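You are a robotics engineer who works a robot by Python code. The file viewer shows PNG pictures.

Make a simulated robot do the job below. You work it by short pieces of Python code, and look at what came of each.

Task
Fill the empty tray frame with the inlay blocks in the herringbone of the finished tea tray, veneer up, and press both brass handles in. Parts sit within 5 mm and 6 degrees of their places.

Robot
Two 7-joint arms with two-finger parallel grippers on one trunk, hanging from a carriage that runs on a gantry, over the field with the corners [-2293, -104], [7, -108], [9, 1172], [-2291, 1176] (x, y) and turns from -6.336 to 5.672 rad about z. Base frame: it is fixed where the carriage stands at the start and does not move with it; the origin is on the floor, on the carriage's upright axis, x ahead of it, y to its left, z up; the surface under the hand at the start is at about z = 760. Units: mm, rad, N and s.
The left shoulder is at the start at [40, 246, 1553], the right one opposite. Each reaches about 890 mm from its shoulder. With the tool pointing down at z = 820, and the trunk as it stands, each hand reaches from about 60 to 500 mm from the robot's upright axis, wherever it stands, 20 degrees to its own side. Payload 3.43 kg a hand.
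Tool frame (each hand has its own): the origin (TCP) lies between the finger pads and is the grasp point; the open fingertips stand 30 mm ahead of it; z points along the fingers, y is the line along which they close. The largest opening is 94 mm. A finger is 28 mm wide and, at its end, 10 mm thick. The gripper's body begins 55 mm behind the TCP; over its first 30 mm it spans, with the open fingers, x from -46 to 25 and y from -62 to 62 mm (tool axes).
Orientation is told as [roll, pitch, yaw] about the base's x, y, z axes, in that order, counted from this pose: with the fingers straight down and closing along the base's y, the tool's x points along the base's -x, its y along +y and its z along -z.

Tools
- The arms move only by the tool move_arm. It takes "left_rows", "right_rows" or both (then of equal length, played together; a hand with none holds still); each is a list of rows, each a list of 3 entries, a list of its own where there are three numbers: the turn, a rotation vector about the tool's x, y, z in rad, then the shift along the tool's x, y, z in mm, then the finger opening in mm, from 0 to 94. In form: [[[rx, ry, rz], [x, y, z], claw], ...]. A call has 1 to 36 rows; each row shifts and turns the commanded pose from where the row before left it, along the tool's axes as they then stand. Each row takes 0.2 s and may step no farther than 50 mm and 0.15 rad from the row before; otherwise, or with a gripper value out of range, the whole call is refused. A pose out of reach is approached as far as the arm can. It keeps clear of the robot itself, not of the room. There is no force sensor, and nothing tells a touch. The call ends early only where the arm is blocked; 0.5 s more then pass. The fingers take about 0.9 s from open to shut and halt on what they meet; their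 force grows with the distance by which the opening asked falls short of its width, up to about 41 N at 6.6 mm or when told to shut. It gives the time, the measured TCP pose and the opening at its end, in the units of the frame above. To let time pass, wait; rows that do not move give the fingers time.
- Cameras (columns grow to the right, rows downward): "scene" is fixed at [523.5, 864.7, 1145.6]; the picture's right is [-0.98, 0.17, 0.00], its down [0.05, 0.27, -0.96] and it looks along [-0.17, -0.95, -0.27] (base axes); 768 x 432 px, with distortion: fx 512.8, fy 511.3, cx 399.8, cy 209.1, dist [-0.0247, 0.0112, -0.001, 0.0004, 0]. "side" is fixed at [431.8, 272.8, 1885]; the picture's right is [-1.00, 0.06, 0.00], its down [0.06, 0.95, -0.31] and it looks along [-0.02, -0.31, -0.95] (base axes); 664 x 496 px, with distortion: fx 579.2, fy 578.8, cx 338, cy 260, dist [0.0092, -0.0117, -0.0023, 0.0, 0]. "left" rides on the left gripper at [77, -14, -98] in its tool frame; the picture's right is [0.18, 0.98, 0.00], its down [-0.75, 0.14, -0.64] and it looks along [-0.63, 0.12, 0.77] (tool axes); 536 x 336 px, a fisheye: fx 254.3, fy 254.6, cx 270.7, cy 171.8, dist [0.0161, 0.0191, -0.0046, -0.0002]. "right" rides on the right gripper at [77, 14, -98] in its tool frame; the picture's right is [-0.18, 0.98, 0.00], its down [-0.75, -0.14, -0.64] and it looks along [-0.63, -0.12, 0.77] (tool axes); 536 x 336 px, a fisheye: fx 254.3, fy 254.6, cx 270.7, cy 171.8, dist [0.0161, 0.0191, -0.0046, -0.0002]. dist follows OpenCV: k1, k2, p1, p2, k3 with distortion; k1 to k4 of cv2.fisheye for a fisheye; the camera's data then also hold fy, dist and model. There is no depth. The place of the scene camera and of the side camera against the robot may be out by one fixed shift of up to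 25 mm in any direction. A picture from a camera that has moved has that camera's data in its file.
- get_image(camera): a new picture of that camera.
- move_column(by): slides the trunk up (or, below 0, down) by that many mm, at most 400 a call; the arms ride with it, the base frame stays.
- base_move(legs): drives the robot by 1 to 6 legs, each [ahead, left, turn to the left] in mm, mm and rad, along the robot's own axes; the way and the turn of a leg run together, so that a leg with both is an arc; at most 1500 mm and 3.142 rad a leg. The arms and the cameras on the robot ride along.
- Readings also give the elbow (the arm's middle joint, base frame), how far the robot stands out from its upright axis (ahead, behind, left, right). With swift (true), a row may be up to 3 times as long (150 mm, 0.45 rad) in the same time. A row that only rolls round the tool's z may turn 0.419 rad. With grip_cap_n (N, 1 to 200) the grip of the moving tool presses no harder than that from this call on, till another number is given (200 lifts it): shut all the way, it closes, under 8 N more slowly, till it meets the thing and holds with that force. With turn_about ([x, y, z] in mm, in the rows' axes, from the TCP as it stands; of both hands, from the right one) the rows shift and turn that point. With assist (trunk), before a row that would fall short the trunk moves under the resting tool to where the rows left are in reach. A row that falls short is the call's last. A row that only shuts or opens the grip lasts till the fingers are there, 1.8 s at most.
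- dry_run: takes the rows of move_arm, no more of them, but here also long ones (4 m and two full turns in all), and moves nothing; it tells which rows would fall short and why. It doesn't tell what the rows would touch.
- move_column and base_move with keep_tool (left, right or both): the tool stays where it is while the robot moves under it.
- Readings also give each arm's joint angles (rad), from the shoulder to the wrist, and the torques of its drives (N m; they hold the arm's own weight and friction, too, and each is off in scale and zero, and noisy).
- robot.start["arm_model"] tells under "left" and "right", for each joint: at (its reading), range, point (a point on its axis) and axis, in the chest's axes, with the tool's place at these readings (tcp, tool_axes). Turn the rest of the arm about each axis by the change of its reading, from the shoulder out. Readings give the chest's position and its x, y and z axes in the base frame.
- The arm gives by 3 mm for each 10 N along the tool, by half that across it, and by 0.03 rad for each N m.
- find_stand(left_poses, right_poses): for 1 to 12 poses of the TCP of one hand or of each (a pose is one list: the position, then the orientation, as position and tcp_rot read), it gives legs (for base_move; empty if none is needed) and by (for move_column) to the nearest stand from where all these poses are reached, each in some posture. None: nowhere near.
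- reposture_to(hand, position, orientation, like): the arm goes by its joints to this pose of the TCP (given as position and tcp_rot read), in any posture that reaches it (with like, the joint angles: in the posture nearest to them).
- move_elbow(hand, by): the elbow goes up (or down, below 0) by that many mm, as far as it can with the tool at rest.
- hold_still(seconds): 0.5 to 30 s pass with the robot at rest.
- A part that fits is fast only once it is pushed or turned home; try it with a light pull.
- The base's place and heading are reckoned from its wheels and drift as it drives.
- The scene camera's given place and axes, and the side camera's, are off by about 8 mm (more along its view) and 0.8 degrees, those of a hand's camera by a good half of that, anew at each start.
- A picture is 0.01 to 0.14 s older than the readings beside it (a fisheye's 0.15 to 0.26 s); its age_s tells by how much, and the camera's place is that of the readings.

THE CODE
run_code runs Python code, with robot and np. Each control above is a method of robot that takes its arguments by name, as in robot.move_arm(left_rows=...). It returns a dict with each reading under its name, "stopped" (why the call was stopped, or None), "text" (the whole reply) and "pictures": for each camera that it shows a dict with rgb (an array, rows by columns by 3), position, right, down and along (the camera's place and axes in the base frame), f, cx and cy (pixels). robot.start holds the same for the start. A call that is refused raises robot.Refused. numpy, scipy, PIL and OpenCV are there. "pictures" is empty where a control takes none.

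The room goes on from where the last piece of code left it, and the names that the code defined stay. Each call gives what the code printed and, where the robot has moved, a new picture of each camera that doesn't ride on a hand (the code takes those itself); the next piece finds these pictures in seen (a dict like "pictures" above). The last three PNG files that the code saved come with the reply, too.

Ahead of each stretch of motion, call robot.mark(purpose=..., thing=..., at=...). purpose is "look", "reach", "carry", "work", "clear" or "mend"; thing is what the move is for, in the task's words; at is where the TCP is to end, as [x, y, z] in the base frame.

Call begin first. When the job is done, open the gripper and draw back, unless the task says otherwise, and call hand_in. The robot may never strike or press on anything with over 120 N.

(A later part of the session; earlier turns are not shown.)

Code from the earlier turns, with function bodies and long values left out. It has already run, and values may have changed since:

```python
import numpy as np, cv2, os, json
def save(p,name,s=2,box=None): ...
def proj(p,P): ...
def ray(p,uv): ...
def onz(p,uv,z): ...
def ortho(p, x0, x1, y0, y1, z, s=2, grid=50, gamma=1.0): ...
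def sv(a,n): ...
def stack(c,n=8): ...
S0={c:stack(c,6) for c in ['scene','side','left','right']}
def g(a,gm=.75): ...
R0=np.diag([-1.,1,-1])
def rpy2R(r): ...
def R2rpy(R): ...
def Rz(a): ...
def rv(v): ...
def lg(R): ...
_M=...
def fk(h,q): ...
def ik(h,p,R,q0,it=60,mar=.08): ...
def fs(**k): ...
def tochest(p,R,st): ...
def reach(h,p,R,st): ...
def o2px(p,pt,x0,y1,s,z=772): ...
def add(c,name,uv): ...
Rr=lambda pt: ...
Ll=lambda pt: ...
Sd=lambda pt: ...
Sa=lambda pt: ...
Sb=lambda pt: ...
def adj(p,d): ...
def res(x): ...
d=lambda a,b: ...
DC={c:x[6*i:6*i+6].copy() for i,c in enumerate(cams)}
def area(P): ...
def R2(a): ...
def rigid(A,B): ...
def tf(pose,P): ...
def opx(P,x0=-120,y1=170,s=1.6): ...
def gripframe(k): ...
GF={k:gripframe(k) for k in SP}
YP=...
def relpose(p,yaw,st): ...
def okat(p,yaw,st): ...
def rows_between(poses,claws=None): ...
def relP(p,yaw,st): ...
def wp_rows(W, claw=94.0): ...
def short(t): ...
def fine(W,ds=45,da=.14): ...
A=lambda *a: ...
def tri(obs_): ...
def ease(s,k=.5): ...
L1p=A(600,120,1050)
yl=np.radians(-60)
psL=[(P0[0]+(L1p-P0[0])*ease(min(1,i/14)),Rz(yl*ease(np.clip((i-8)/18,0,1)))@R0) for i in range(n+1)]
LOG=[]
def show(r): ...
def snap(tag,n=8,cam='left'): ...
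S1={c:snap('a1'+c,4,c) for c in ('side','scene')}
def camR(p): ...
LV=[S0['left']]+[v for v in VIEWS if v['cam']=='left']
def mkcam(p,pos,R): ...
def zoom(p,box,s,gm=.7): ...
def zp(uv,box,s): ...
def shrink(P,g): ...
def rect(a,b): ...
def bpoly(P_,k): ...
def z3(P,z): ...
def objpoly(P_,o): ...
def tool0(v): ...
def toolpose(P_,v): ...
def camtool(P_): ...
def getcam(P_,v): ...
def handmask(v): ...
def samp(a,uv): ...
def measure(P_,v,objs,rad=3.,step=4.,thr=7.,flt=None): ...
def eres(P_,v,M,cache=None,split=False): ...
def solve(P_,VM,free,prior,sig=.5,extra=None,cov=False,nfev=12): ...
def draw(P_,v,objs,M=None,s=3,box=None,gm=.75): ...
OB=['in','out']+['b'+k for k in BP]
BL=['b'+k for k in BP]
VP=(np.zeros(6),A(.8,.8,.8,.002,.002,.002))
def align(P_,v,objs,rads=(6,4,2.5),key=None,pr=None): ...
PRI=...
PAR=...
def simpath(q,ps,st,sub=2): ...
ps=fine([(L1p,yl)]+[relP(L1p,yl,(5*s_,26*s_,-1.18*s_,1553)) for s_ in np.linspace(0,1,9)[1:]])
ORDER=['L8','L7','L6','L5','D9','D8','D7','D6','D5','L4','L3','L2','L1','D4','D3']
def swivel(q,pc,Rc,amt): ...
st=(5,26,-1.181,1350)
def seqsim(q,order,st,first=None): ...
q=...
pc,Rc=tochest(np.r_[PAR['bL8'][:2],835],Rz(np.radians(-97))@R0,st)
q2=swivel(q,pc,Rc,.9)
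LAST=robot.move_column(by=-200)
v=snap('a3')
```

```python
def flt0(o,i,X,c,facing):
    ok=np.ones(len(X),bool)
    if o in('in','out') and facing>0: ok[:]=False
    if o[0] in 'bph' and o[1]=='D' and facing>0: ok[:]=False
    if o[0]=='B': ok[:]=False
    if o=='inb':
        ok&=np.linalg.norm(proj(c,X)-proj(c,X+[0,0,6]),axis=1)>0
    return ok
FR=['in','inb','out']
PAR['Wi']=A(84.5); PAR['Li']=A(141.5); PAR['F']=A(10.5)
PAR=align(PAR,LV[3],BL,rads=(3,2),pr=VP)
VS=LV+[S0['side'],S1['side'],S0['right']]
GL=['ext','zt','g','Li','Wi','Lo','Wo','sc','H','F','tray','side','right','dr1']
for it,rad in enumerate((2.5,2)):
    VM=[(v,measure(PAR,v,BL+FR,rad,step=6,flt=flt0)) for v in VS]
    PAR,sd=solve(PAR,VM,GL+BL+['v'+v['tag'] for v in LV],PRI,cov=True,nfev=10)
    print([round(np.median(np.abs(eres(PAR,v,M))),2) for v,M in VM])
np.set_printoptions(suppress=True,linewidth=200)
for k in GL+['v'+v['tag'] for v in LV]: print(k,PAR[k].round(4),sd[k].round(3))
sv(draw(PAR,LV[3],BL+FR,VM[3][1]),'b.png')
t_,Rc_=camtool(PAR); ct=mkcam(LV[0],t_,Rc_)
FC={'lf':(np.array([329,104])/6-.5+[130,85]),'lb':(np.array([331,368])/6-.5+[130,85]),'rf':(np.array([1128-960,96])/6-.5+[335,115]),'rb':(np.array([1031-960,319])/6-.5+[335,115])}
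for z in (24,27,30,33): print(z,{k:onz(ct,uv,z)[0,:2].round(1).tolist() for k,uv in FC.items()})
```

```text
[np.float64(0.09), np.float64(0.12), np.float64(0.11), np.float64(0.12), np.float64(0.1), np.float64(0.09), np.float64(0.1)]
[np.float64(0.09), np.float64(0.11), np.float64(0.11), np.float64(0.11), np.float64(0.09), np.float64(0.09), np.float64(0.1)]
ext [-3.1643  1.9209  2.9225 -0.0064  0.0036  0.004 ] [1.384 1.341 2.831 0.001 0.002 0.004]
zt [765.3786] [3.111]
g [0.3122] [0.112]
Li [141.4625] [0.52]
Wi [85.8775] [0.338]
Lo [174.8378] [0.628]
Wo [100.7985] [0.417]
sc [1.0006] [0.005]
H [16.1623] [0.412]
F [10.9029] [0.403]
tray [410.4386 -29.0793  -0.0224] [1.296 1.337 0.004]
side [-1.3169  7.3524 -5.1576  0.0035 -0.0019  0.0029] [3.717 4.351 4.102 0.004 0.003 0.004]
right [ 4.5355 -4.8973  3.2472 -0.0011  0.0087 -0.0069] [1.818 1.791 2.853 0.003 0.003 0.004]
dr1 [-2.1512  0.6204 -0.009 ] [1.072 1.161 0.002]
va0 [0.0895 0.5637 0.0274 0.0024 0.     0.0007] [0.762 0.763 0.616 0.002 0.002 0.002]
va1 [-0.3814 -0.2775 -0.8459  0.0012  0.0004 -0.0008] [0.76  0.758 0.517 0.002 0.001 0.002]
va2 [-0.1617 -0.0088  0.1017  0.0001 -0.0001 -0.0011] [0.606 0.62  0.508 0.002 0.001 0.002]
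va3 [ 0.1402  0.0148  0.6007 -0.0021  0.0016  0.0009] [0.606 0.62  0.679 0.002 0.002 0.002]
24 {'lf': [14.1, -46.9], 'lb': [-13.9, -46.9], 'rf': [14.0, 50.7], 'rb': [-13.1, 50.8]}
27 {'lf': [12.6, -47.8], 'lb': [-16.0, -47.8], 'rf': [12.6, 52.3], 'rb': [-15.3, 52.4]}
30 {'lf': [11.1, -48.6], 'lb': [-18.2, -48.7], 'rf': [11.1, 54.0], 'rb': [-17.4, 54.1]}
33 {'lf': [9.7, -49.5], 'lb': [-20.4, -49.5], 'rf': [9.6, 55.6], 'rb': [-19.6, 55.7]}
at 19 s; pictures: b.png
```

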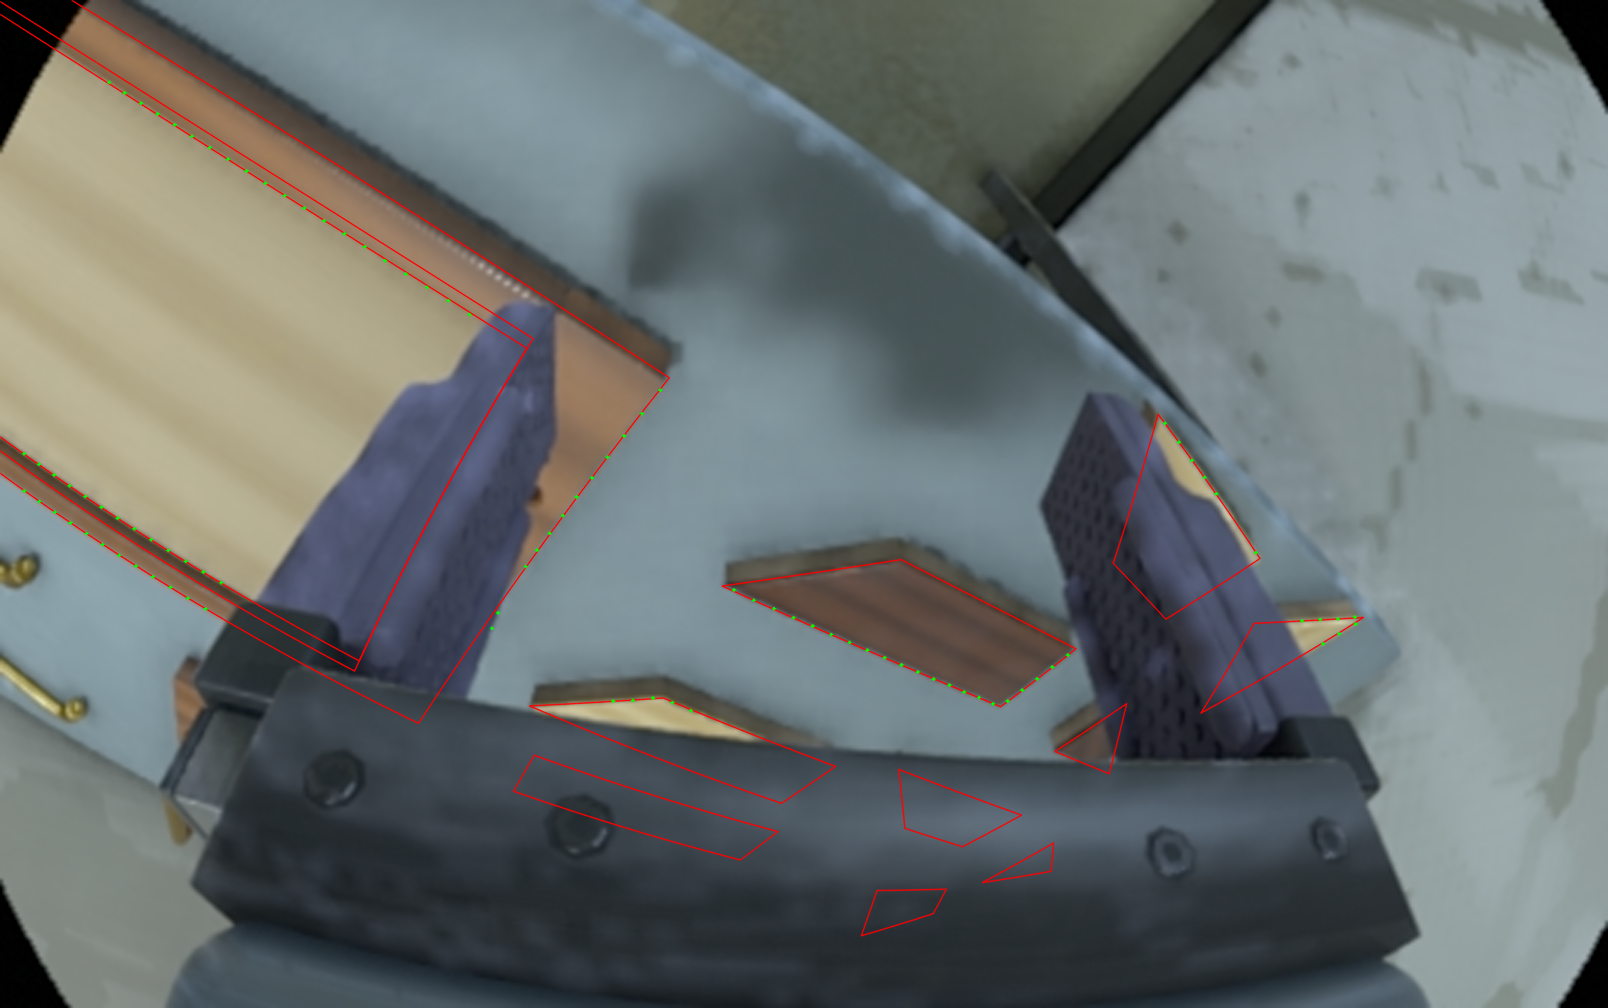

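```python
CMD=dict(p=A(604.1,103.0,849.0),R=rpy2R([-.0005,-.0005,-1.074]),yaw=-1.074,claw=94.)
def dense(pts,r=18.,n=600):
    # polyline with rounded corners
    pts=[np.asarray(p,float) for p in pts]; pts=[pts[0]]+[b for a,b in zip(pts[:-1],pts[1:]) if np.linalg.norm(b-a)>1e-6]
    if len(pts)==1: return np.repeat(pts[0][None],n,0)
    out=[pts[0]]; rr=r if np.ndim(r) else [r]*len(pts)
    for i in range(1,len(pts)-1):
        a,b,c=pts[i-1],pts[i],pts[i+1]; la,lc=np.linalg.norm(b-a),np.linalg.norm(c-b)
        ra=min(rr[i-1],la*.5); rc=min(max(rr[i-1],ra),lc*.5)
        s=b+(a-b)/la*ra; e=b+(c-b)/lc*rc
        for t in np.linspace(0,1,15): out.append((1-t)**2*s+2*t*(1-t)*b+t*t*e)
    out.append(pts[-1]); out=np.array(out); L=np.r_[0,np.cumsum(np.linalg.norm(np.diff(out,axis=0),axis=1))]
    s=np.linspace(0,L[-1],n); return np.stack([np.interp(s,L,out[:,k]) for k in range(3)],1)
def plan(pts,yaw1=None,R1=None,claw=None,v=45.,w=.145,ys=(0,1),cs=(0,1),r=18.,slow0=0,slow1=0,vs=10.,nmin=1,frm=None):
    C=frm or CMD; X=dense([C['p']]+list(pts),r); n=len(X); L=np.r_[0,np.cumsum(np.linalg.norm(np.diff(X,axis=0),axis=1))]; s=np.linspace(0,1,n)
    if yaw1 is None: yaw1=C['yaw']
    if R1 is None: R1=Rz(yaw1)@R0
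    f=np.clip((s-ys[0])/(ys[1]-ys[0]),0,1); dy=yaw1-C['yaw']
    rest=lg((Rz(dy)@C['R']).T@R1)
    ang=np.linalg.norm(C['R'].T@A(0,0,dy)+rest) if np.linalg.norm(rest)<.2 else abs(dy)+np.linalg.norm(rest)
    if abs(dy)<1e-6: ang=np.linalg.norm(rest)
    vv=np.full(n-1,v); Lm=L[:-1]
    if slow0: vv=np.minimum(vv,vs+np.maximum(0,Lm-slow0)*1.2)
    if slow1: vv=np.minimum(vv,vs+np.maximum(0,L[-1]-Lm-slow1)*.8)
    tau=np.r_[0,np.cumsum(np.maximum(np.diff(L)/vv,np.diff(f)*ang/w)+1e-9)]
    T=tau[-1]; N=max(nmin,int(np.ceil(T+(1.0 if T>2 else 0))))
    wts=np.ones(N)
    if N>=3: wts[0]=wts[-1]=.5
    tt=np.r_[0,np.cumsum(wts)]/wts.sum()*T; ss=np.interp(tt,tau,s)
    c0=C['claw']; c1=c0 if claw is None else claw; ps=[];cl=[]
    for x in ss:
        ff=np.interp(x,s,f); ps.append((np.array([np.interp(x,s,X[:,k]) for k in range(3)]),Rz(dy*ff)@C['R']@rv(rest*ff)))
        cl.append(c1 if x>cs[0] else c0)
    return dict(ps=ps,cl=cl,end=dict(p=ps[-1][0],R=ps[-1][1],yaw=yaw1,claw=c1))
def join(*pl):
    ps=list(pl[0]['ps']);cl=list(pl[0]['cl'])
    for p in pl[1:]: ps+=p['ps'][1:]; cl+=p['cl'][1:]
    return dict(ps=ps,cl=cl,end=pl[-1]['end'])
def grip(claw,frm=None,n=1):
    C=dict(frm or CMD); c0=C['claw']; C['claw']=claw
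    return dict(ps=[(C['p'],C['R'])]*(n+1),cl=[c0]+[claw]*n,end=C)
def prow(pl): return rows_between(pl['ps'],pl['cl'])
def check(pl):
    rows=prow(pl)
    if len(rows)>36:
        k=int(np.ceil(len(rows)/35)); idx=sorted(set(list(range(0,len(pl['ps']),k))+[len(pl['ps'])-1])); rows=rows_between([pl['ps'][i] for i in idx])
    return robot.dry_run(left_rows=rows)['text']
def run(pl,chk=True,**kw):
    global LAST
    if chk:
        t=check(pl)
        if 'every row' not in t: raise RuntimeError(t)
    rows=prow(pl)
    for i in range(0,len(rows),36):
        LAST=robot.move_arm(left_rows=rows[i:i+36],**kw)
        if LAST['stopped'] or 'short' in LAST['text']: print(LAST['text']); CMD.update(pl['end']); raise RuntimeError('stopped')
    CMD.update(pl['end'])
    e=np.array(LAST['left_position'])-CMD['p']; er=lg(rpy2R(LAST['left_tcp_rot'])@CMD['R'].T)
    LOG.append((LAST['t'],dict(CMD),{k:v for k,v in LAST.items() if k not in('pictures','text')}))
    print('rows',len(rows),'t',LAST['t'],'cmd',CMD['p'].round(1),round(np.degrees(CMD['yaw']),1),'err',e.round(1),er.round(3),'w',LAST['left_gripper_width'],'q',LAST['left_joint angles'],'chest z',LAST['chest position'][2])
STAND='dr1'
def w2r(P_,p):
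    dr=P_[STAND]; c=A(400,-30,0); return Rz(-dr[2])@(np.asarray(p,float)-c-[dr[0],dr[1],0])+c
def near(a,ref): return a+2*np.pi*np.round((ref-a)/(2*np.pi))
def pickyaw(P_,k):
    a=P_['b'+k][2]+GF[k][1]; ref=np.radians(YP[k][0]); return a+np.pi*np.round((ref-a)/np.pi)
def look(tag):
    v=snap(tag); v['stand']=STAND; v['cmd']=dict(CMD); LV.append(v); PAR['v'+tag]=np.zeros(6); PRI['v'+tag]=VP; return v
k='L8'; tp=w2r(PAR,np.r_[PAR['b'+k][:2],826]); yw=pickyaw(PAR,k)-PAR[STAND][2]; print(tp,np.degrees(yw))
pl=plan([tp+[0,0,14],tp],yw,claw=60,ys=(0,.9),slow1=10)
print(len(pl['ps']),check(pl))
run(pl); v=look('L8a'); sv(draw(PAR,v,BL),'a.png')
```

```text
[825.46927821 112.99376584 826.        ] -97.20090659043964
9 every row is in reach
rows 8 t 20.4 cmd [825.5 113.  826. ] -97.2 err [ 0.  -0.3  1.7] [-0.    -0.001  0.   ] w 60.2 q [0.159, 0.667, 1.154, 0.719, -0.534, -1.367, -1.236] chest z 1355.5
at 20 s; pictures: scene, side, a.png
```

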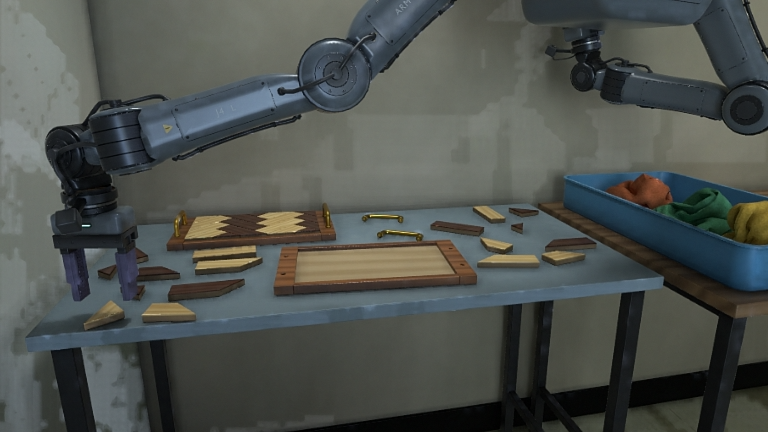

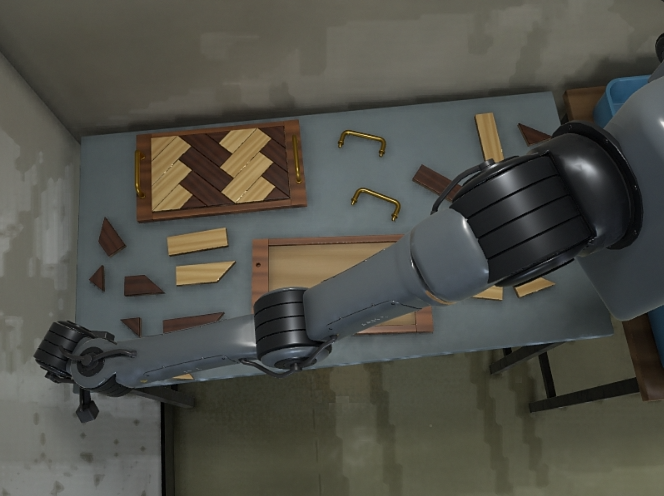

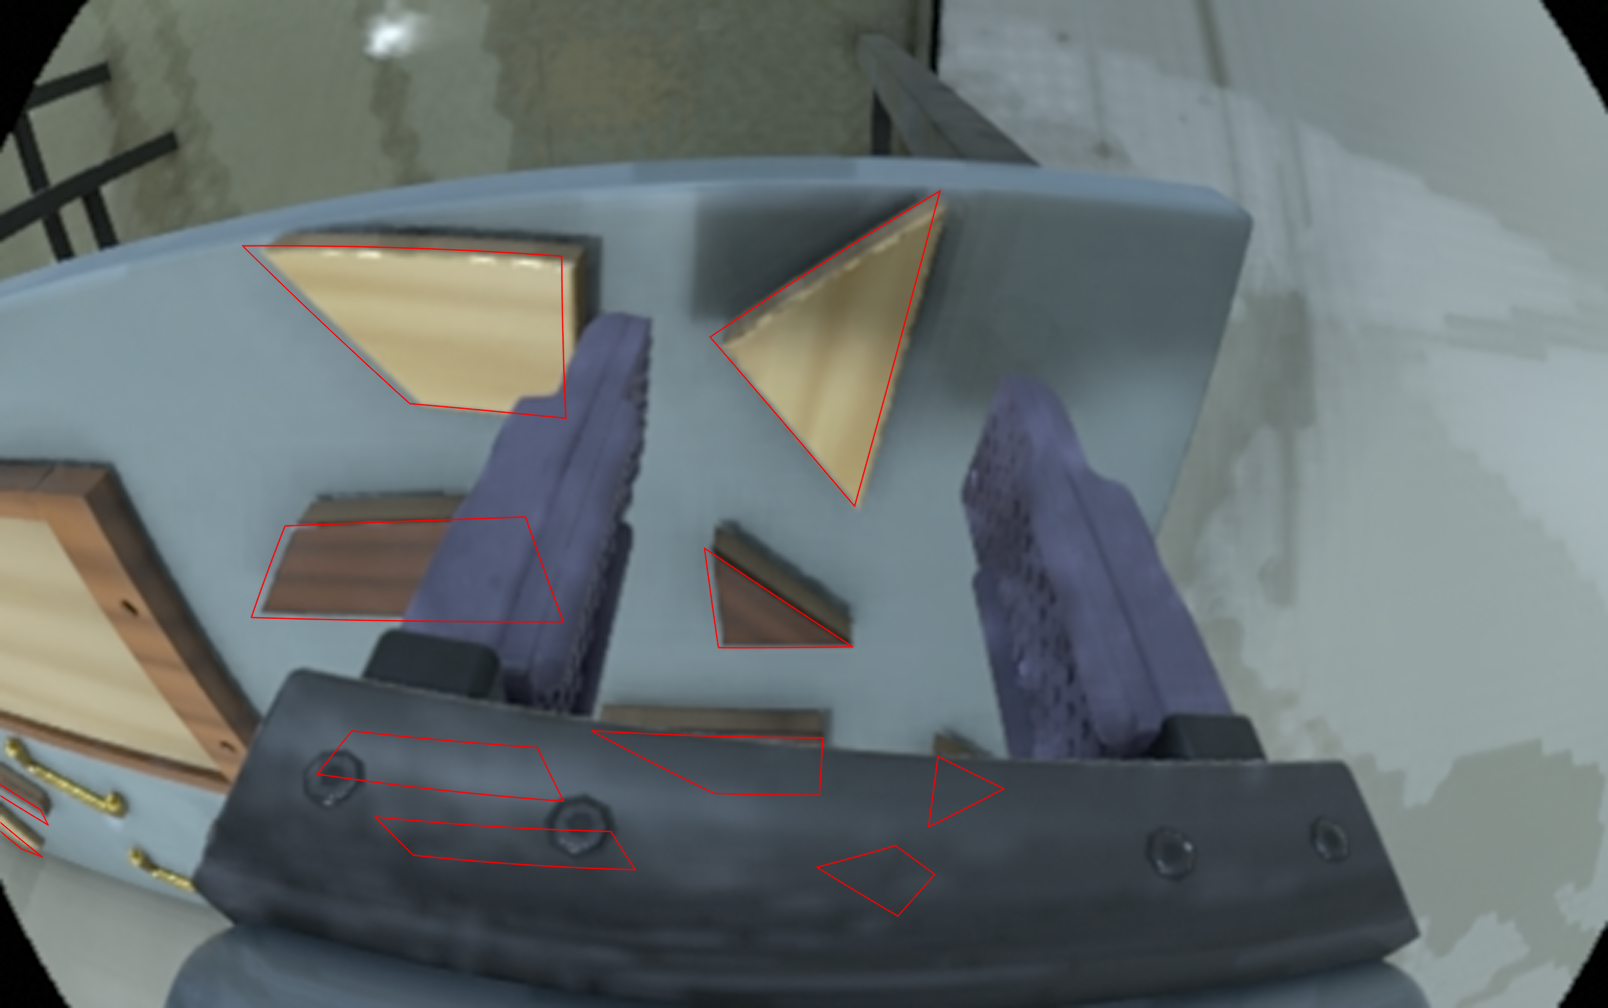

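```python
SC1=snap('L8scene',4,'scene')
VP=(np.zeros(6),A(1.3,1.3,1.3,.003,.003,.003))
for x in LV: PRI['v'+x['tag']]=VP
PAR=align(PAR,v,['bL8','bL5','bD9','bD8'],rads=(6,4,2.5)); print(PAR['vL8a'])
VS=LV+[S0['side'],S1['side'],S0['right']]
for it,rad in enumerate((2.5,2)):
    VM=[(x,measure(PAR,x,BL+FR,rad,step=6,flt=flt0)) for x in VS]
    PAR,sd=solve(PAR,VM,GL+BL+['v'+x['tag'] for x in LV],PRI,cov=True,nfev=10)
    print([round(float(np.median(np.abs(eres(PAR,x,M)))),2) for x,M in VM])
for k in GL+['v'+x['tag'] for x in LV]: print(k,PAR[k].round(4),sd[k].round(3))
sv(draw(PAR,v,BL+FR+['BL8','BL5','BD9'],VM[4][1],s=4,box=(0,40,420,280)),'a.png')
sv(np.hstack([zoom(v,(170,90,240,200),8),zoom(v,(305,110,375,220),8)]),'b.png')
sv(zoom(SC1,(50,240,210,340),10),'c.png')
```

```text
[-1.33809585  3.17518301  2.10939105 -0.01102278  0.00667501  0.0050464 ]
[0.09, 0.12, 0.1, 0.1, 0.1, 0.09, 0.09, 0.1]
[0.09, 0.12, 0.1, 0.1, 0.1, 0.09, 0.09, 0.1]
ext [-2.3489  1.1776  2.7504 -0.0061  0.0026  0.006 ] [1.586 1.606 2.838 0.002 0.002 0.004]
zt [764.5371] [3.079]
g [0.3123] [0.089]
Li [141.6575] [0.521]
Wi [85.9971] [0.34]
Lo [175.071] [0.631]
Wo [100.8814] [0.41]
sc [1.0019] [0.005]
H [16.2051] [0.294]
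F [10.8498] [0.332]
tray [409.1272 -28.9528  -0.0244] [1.538 1.582 0.004]
side [-2.6502  7.0424 -3.9926  0.0043 -0.0025  0.0011] [3.808 4.415 4.141 0.004 0.003 0.004]
right [ 2.8061 -5.0287  3.0469 -0.0014  0.0086 -0.0088] [1.872 1.897 2.856 0.003 0.002 0.004]
dr1 [-1.9962  0.3987 -0.0063] [1.498 1.617 0.003]
va0 [-0.2355  1.1414 -0.0608  0.004   0.0009  0.0011] [1.138 1.142 0.883 0.002 0.002 0.002]
va1 [-0.2    -0.3568 -1.3104  0.0023  0.0003 -0.0005] [1.112 1.107 0.727 0.002 0.002 0.002]
va2 [ 0.099  -0.4391 -0.3323  0.0011 -0.0004 -0.0035] [0.868 0.886 0.713 0.002 0.002 0.002]
va3 [ 0.5216 -0.464  -0.2958 -0.0015  0.0011 -0.001 ] [0.846 0.86  0.781 0.002 0.002 0.002]
vL8a [-0.6735  0.9134  1.7115 -0.0023  0.0036  0.003 ] [1.019 1.042 0.813 0.002 0.002 0.002]
at 20 s; pictures: a.png, b.png, c.png
```

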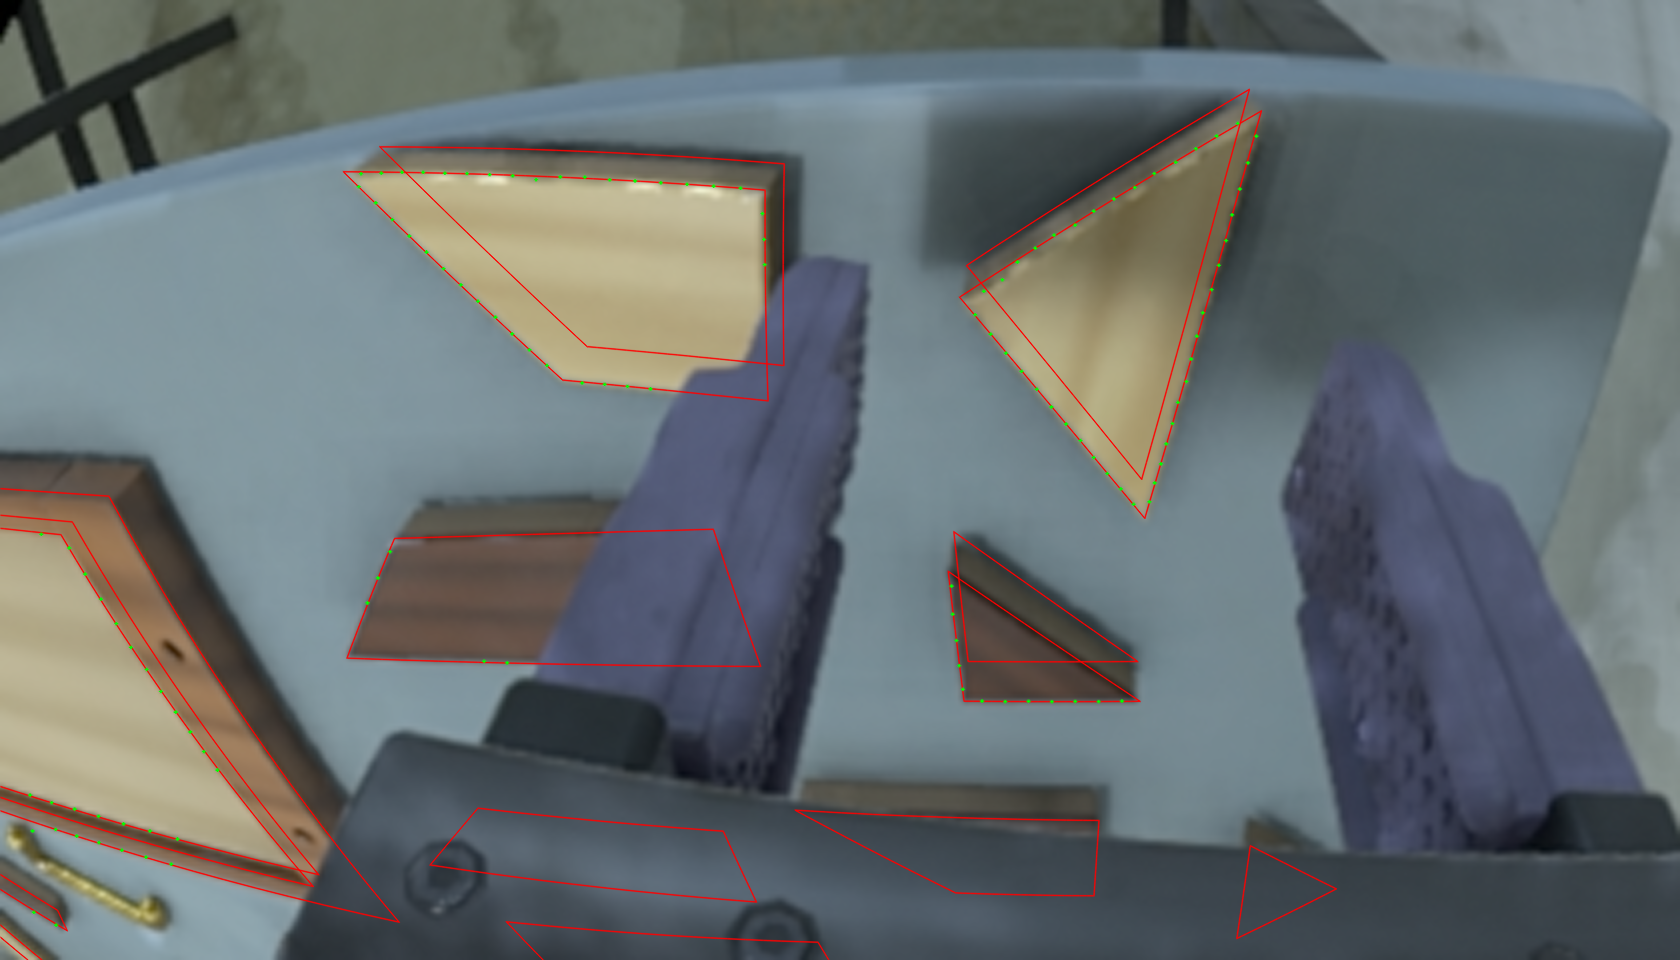

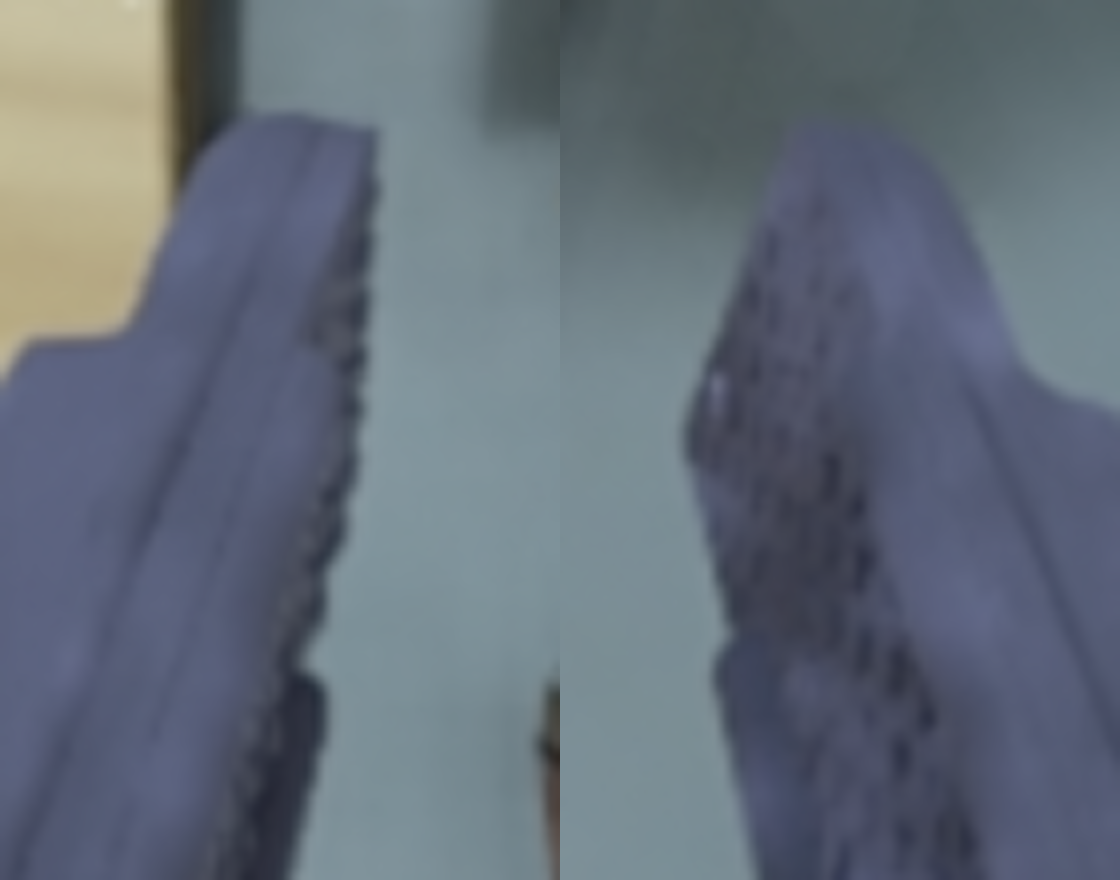

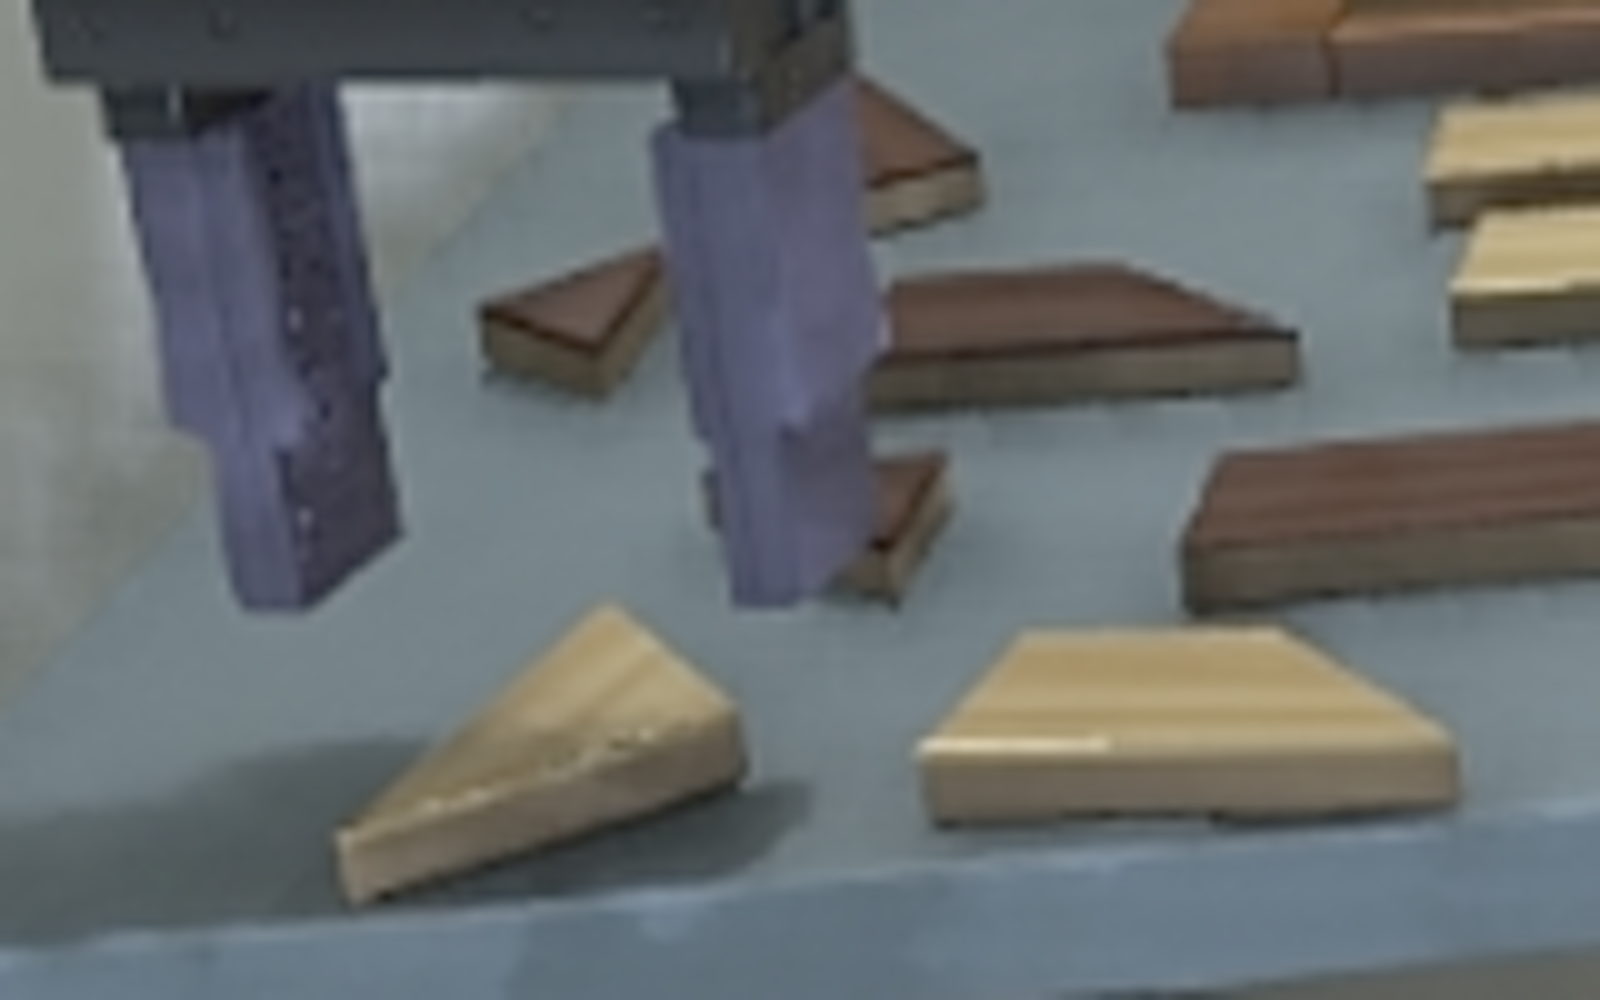

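```python
t_,Rc_=camtool(PAR); ct=mkcam(LV[0],t_,Rc_)
FC2={'lf':(np.array([378,128])/8-.5+[170,90]),'rf':(np.array([795-560,124])/8-.5+[305,110]),'rb':(np.array([682-560,437])/8-.5+[305,110])}
for z in (21,24,27,30):
    a={k:onz(ct,uv,z)[0,:2] for k,uv in FC.items()}; b={k:onz(ct,uv,z)[0,:2] for k,uv in FC2.items()}
    print(z,{k:x.round(1).tolist() for k,x in a.items()},{k:x.round(1).tolist() for k,x in b.items()},'dgap',round(a['rf'][1]-a['lf'][1]-b['rf'][1]+b['lf'][1],2))
SC1['occ']=[[(50,200),(140,200),(140,302),(50,302)]]
def fltS(o,i,X,c,facing): return flt0(o,i,X,c,facing)&(o not in('bD1','bD9','bD2'))
SC1['rgbf']=SC1['rgbf']
PAR['scene']=DC['scene']+[0,0,-6,0,0,0]
for rad in (4,3,2,1.5):
    M=measure(PAR,SC1,BL+['in','out'],rad,flt=fltS); PAR=solve(PAR,[(SC1,M)],['scene'],PRI,sig=max(.5,rad/4))
print(PAR['scene'],np.median(np.abs(eres(PAR,SC1,M))))
cs=getcam(PAR,SC1); p_,R_=toolpose(PAR,v); ch=getcam(PAR,v); print(p_)
for kk,uv in (('rf',(303,610)),('rb',(405,537)),('lf',(735,605))):
    X=tri([(cs,np.array(uv)/10-.5+[50,240]),(ch,FC2[kk])]); print(kk,X.round(1),(R_.T@(X-p_)).round(1), proj(cs,X)-(np.array(uv)/10-.5+[50,240]))
sv(draw(PAR,SC1,BL+['BL8','BL5','BD8','BL7','in','out','outb'],M,s=6,box=(60,220,340,340)),'a.png')
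```

```text
21 {'lf': [16.2, -47.0], 'lb': [-11.1, -47.1], 'rf': [16.0, 48.3], 'rb': [-10.5, 48.4]} {'lf': [16.3, -30.1], 'rf': [15.8, 31.3], 'rb': [-10.9, 31.3]} dgap 33.96
24 {'lf': [14.7, -47.9], 'lb': [-13.3, -48.0], 'rf': [14.5, 50.0], 'rb': [-12.7, 50.0]} {'lf': [14.8, -30.5], 'rf': [14.3, 32.4], 'rb': [-13.0, 32.5]} dgap 34.85
27 {'lf': [13.3, -48.7], 'lb': [-15.5, -48.8], 'rf': [13.0, 51.6], 'rb': [-14.9, 51.6]} {'lf': [13.3, -31.0], 'rf': [12.8, 33.6], 'rb': [-15.2, 33.7]} dgap 35.73
30 {'lf': [11.8, -49.6], 'lb': [-17.7, -49.7], 'rf': [11.5, 53.2], 'rb': [-17.0, 53.2]} {'lf': [11.8, -31.4], 'rf': [11.4, 34.8], 'rb': [-17.4, 34.9]} dgap 36.61
[ -4.24262828  10.35174146 -15.77198986  -0.00884921   0.00661611  -0.00345784] 0.15167115738767645
[824.7257099  112.42773004 828.52747292]
rf [859.6 120.7 801.3] [12.8 33.6 27.1] [-0.06314378  0.00755084]
rb [856.7  91.4 799.6] [-16.6  34.4  28.9] [-0.01998999  0.00496977]
lf [796.3 130.3 802.4] [ 14.2 -30.4  26.1] [ 0.37866043 -0.24057182]
at 20 s; pictures: a.png
```

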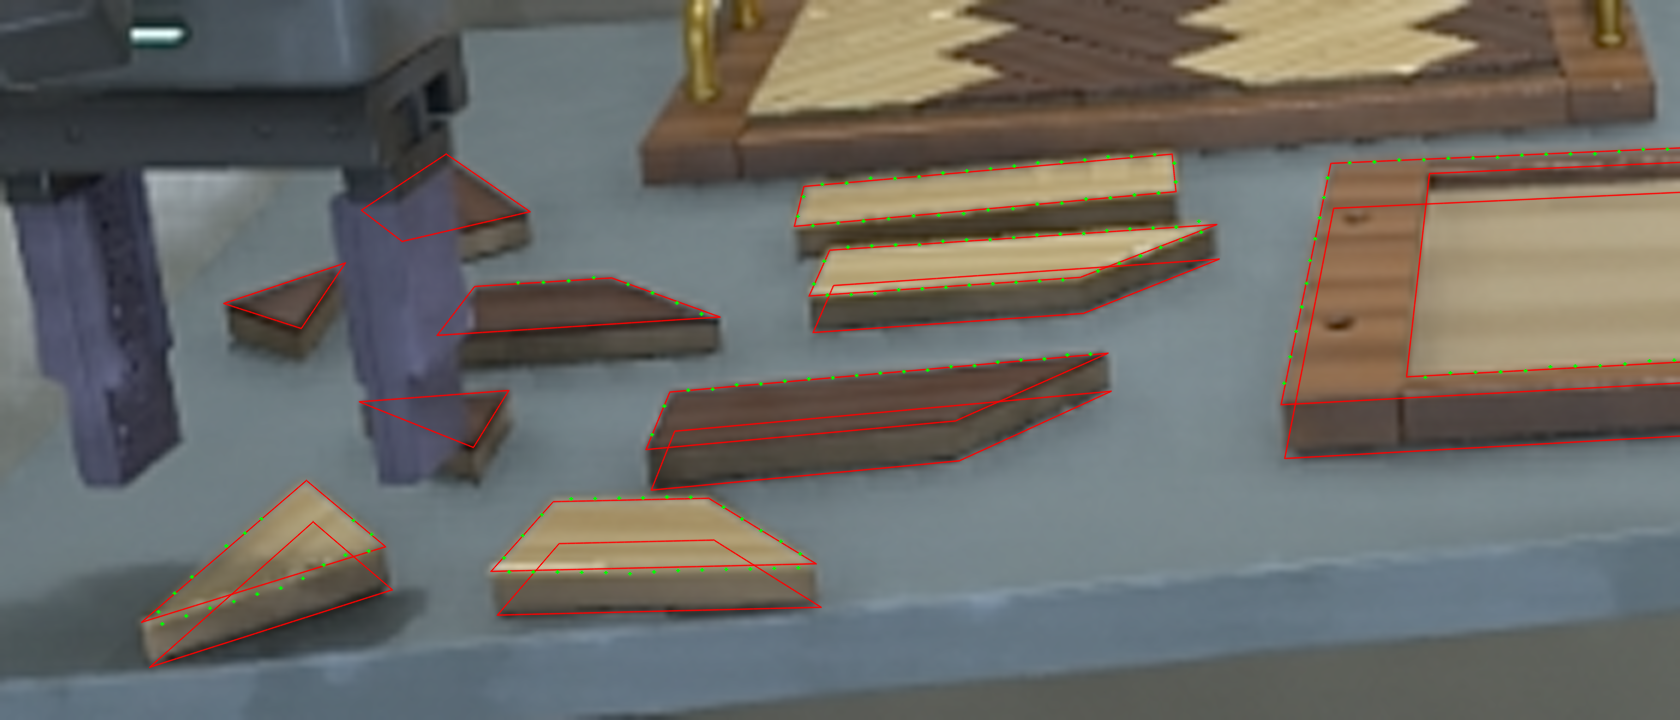

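```python
PAR['ext']=PAR['ext']+[1.1,-1.4,3.0,0,0,0]; PAR['zt']=PAR['zt']-3; PAR['side']=PAR['side']+[0,0,-3,0,0,0]; PAR['right']=PAR['right']+[0,0,-3,0,0,0]; PAR['scene']=PAR['scene']+[0,0,-3,0,0,0]
PRI['ext']=(PAR['ext'].copy(),A(.3,.3,.3,.004,.004,.004)); PRI['zt']=(761.5,5)
VS=LV+[S0['side'],S1['side'],S0['right']]
PAR,sd=solve(PAR,VM,GL+BL+['v'+x['tag'] for x in LV],PRI,cov=True,nfev=15)
for k in GL+['v'+x['tag'] for x in LV]: print(k,PAR[k].round(4))
def yawof(R): M_=R@R0; return np.arctan2(M_[1,0]-M_[0,1],M_[0,0]+M_[1,1])
def goal(P_,v,pd,yawd):
    # commanded pose that brings the seen tool to (pd,yawd)
    p_,R_=toolpose(P_,v); c=v['cmd']; dy=near(yawd-yawof(R_),0)
    return c['p']+Rz(-P_[v['stand']][2])@(np.asarray(pd)-p_),c['yaw']+dy
k='L8'; pg,yg=goal(PAR,v,np.r_[PAR['b'+k][:2],PAR['zt'][0]+12-5.5+30],pickyaw(PAR,k)); print(pg,np.degrees(yg),CMD['p'],toolpose(PAR,v)[0],R2rpy(toolpose(PAR,v)[1]))
pl=plan([np.r_[pg[:2],pg[2]+14],pg],yg,ys=(0,.5),v=14,slow1=5,vs=7)
print(len(pl['ps']),check(pl))
run(pl); v=look('L8b'); SC2=snap('L8scene2',4,'scene')
PAR=align(PAR,v,['bL8','bL5','bD9','bD8'],rads=(4,2.5),pr=VP); print(toolpose(PAR,v)[0],PAR['vL8b'])
sv(draw(PAR,v,BL,s=4,box=(60,20,420,260)),'a.png'); sv(zoom(SC2,(50,250,210,350),10),'b.png')
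```

```text
ext [-1.2962 -0.1652  5.7501 -0.0067  0.0025  0.0056]
zt [761.4081]
g [0.3072]
Li [141.7075]
Wi [86.0197]
Lo [175.1388]
Wo [100.9242]
sc [1.0024]
H [16.2152]
F [10.873]
tray [408.0195 -29.4087  -0.0239]
side [-4.3507  6.7418 -6.6191  0.0043 -0.0029  0.0016]
right [ 1.8437 -5.3637  0.435  -0.0021  0.0089 -0.0084]
dr1 [-1.6515 -0.4359 -0.0064]
va0 [-0.3967  1.7515  0.1327  0.0043  0.001   0.0012]
va1 [ 0.1919 -0.8472 -1.2568  0.002   0.0005 -0.0004]
va2 [ 0.1681 -0.2528 -0.2354  0.0011 -0.0001 -0.0033]
va3 [ 0.6381 -0.2233 -0.3362 -0.0016  0.0014 -0.0008]
vL8a [-0.8497  0.4643  1.7062 -0.0022  0.004   0.0032]
[824.01132653 111.00985347 795.38596267] -97.74343782790072 [825.46927821 112.99376584 826.        ] [824.90398235 111.10705517 828.5221162 ] [-0.00222705 -0.00283165 -1.69923045]
5 every row is in reach
rows 4 t 21.6 cmd [824.  111.  795.4] -97.7 err [ 0.3 -0.5  2.9] [-0.    -0.002  0.001] w 60.2 q [0.182, 0.71, 1.077, 0.557, -0.461, -1.239, -1.285] chest z 1355.5
[825.79443938 107.99136319 796.95152288] [ 1.33565654  0.51796733 -0.85757879  0.00567002 -0.00345699 -0.01168511]
at 22 s; pictures: scene, side, a.png, b.png
```

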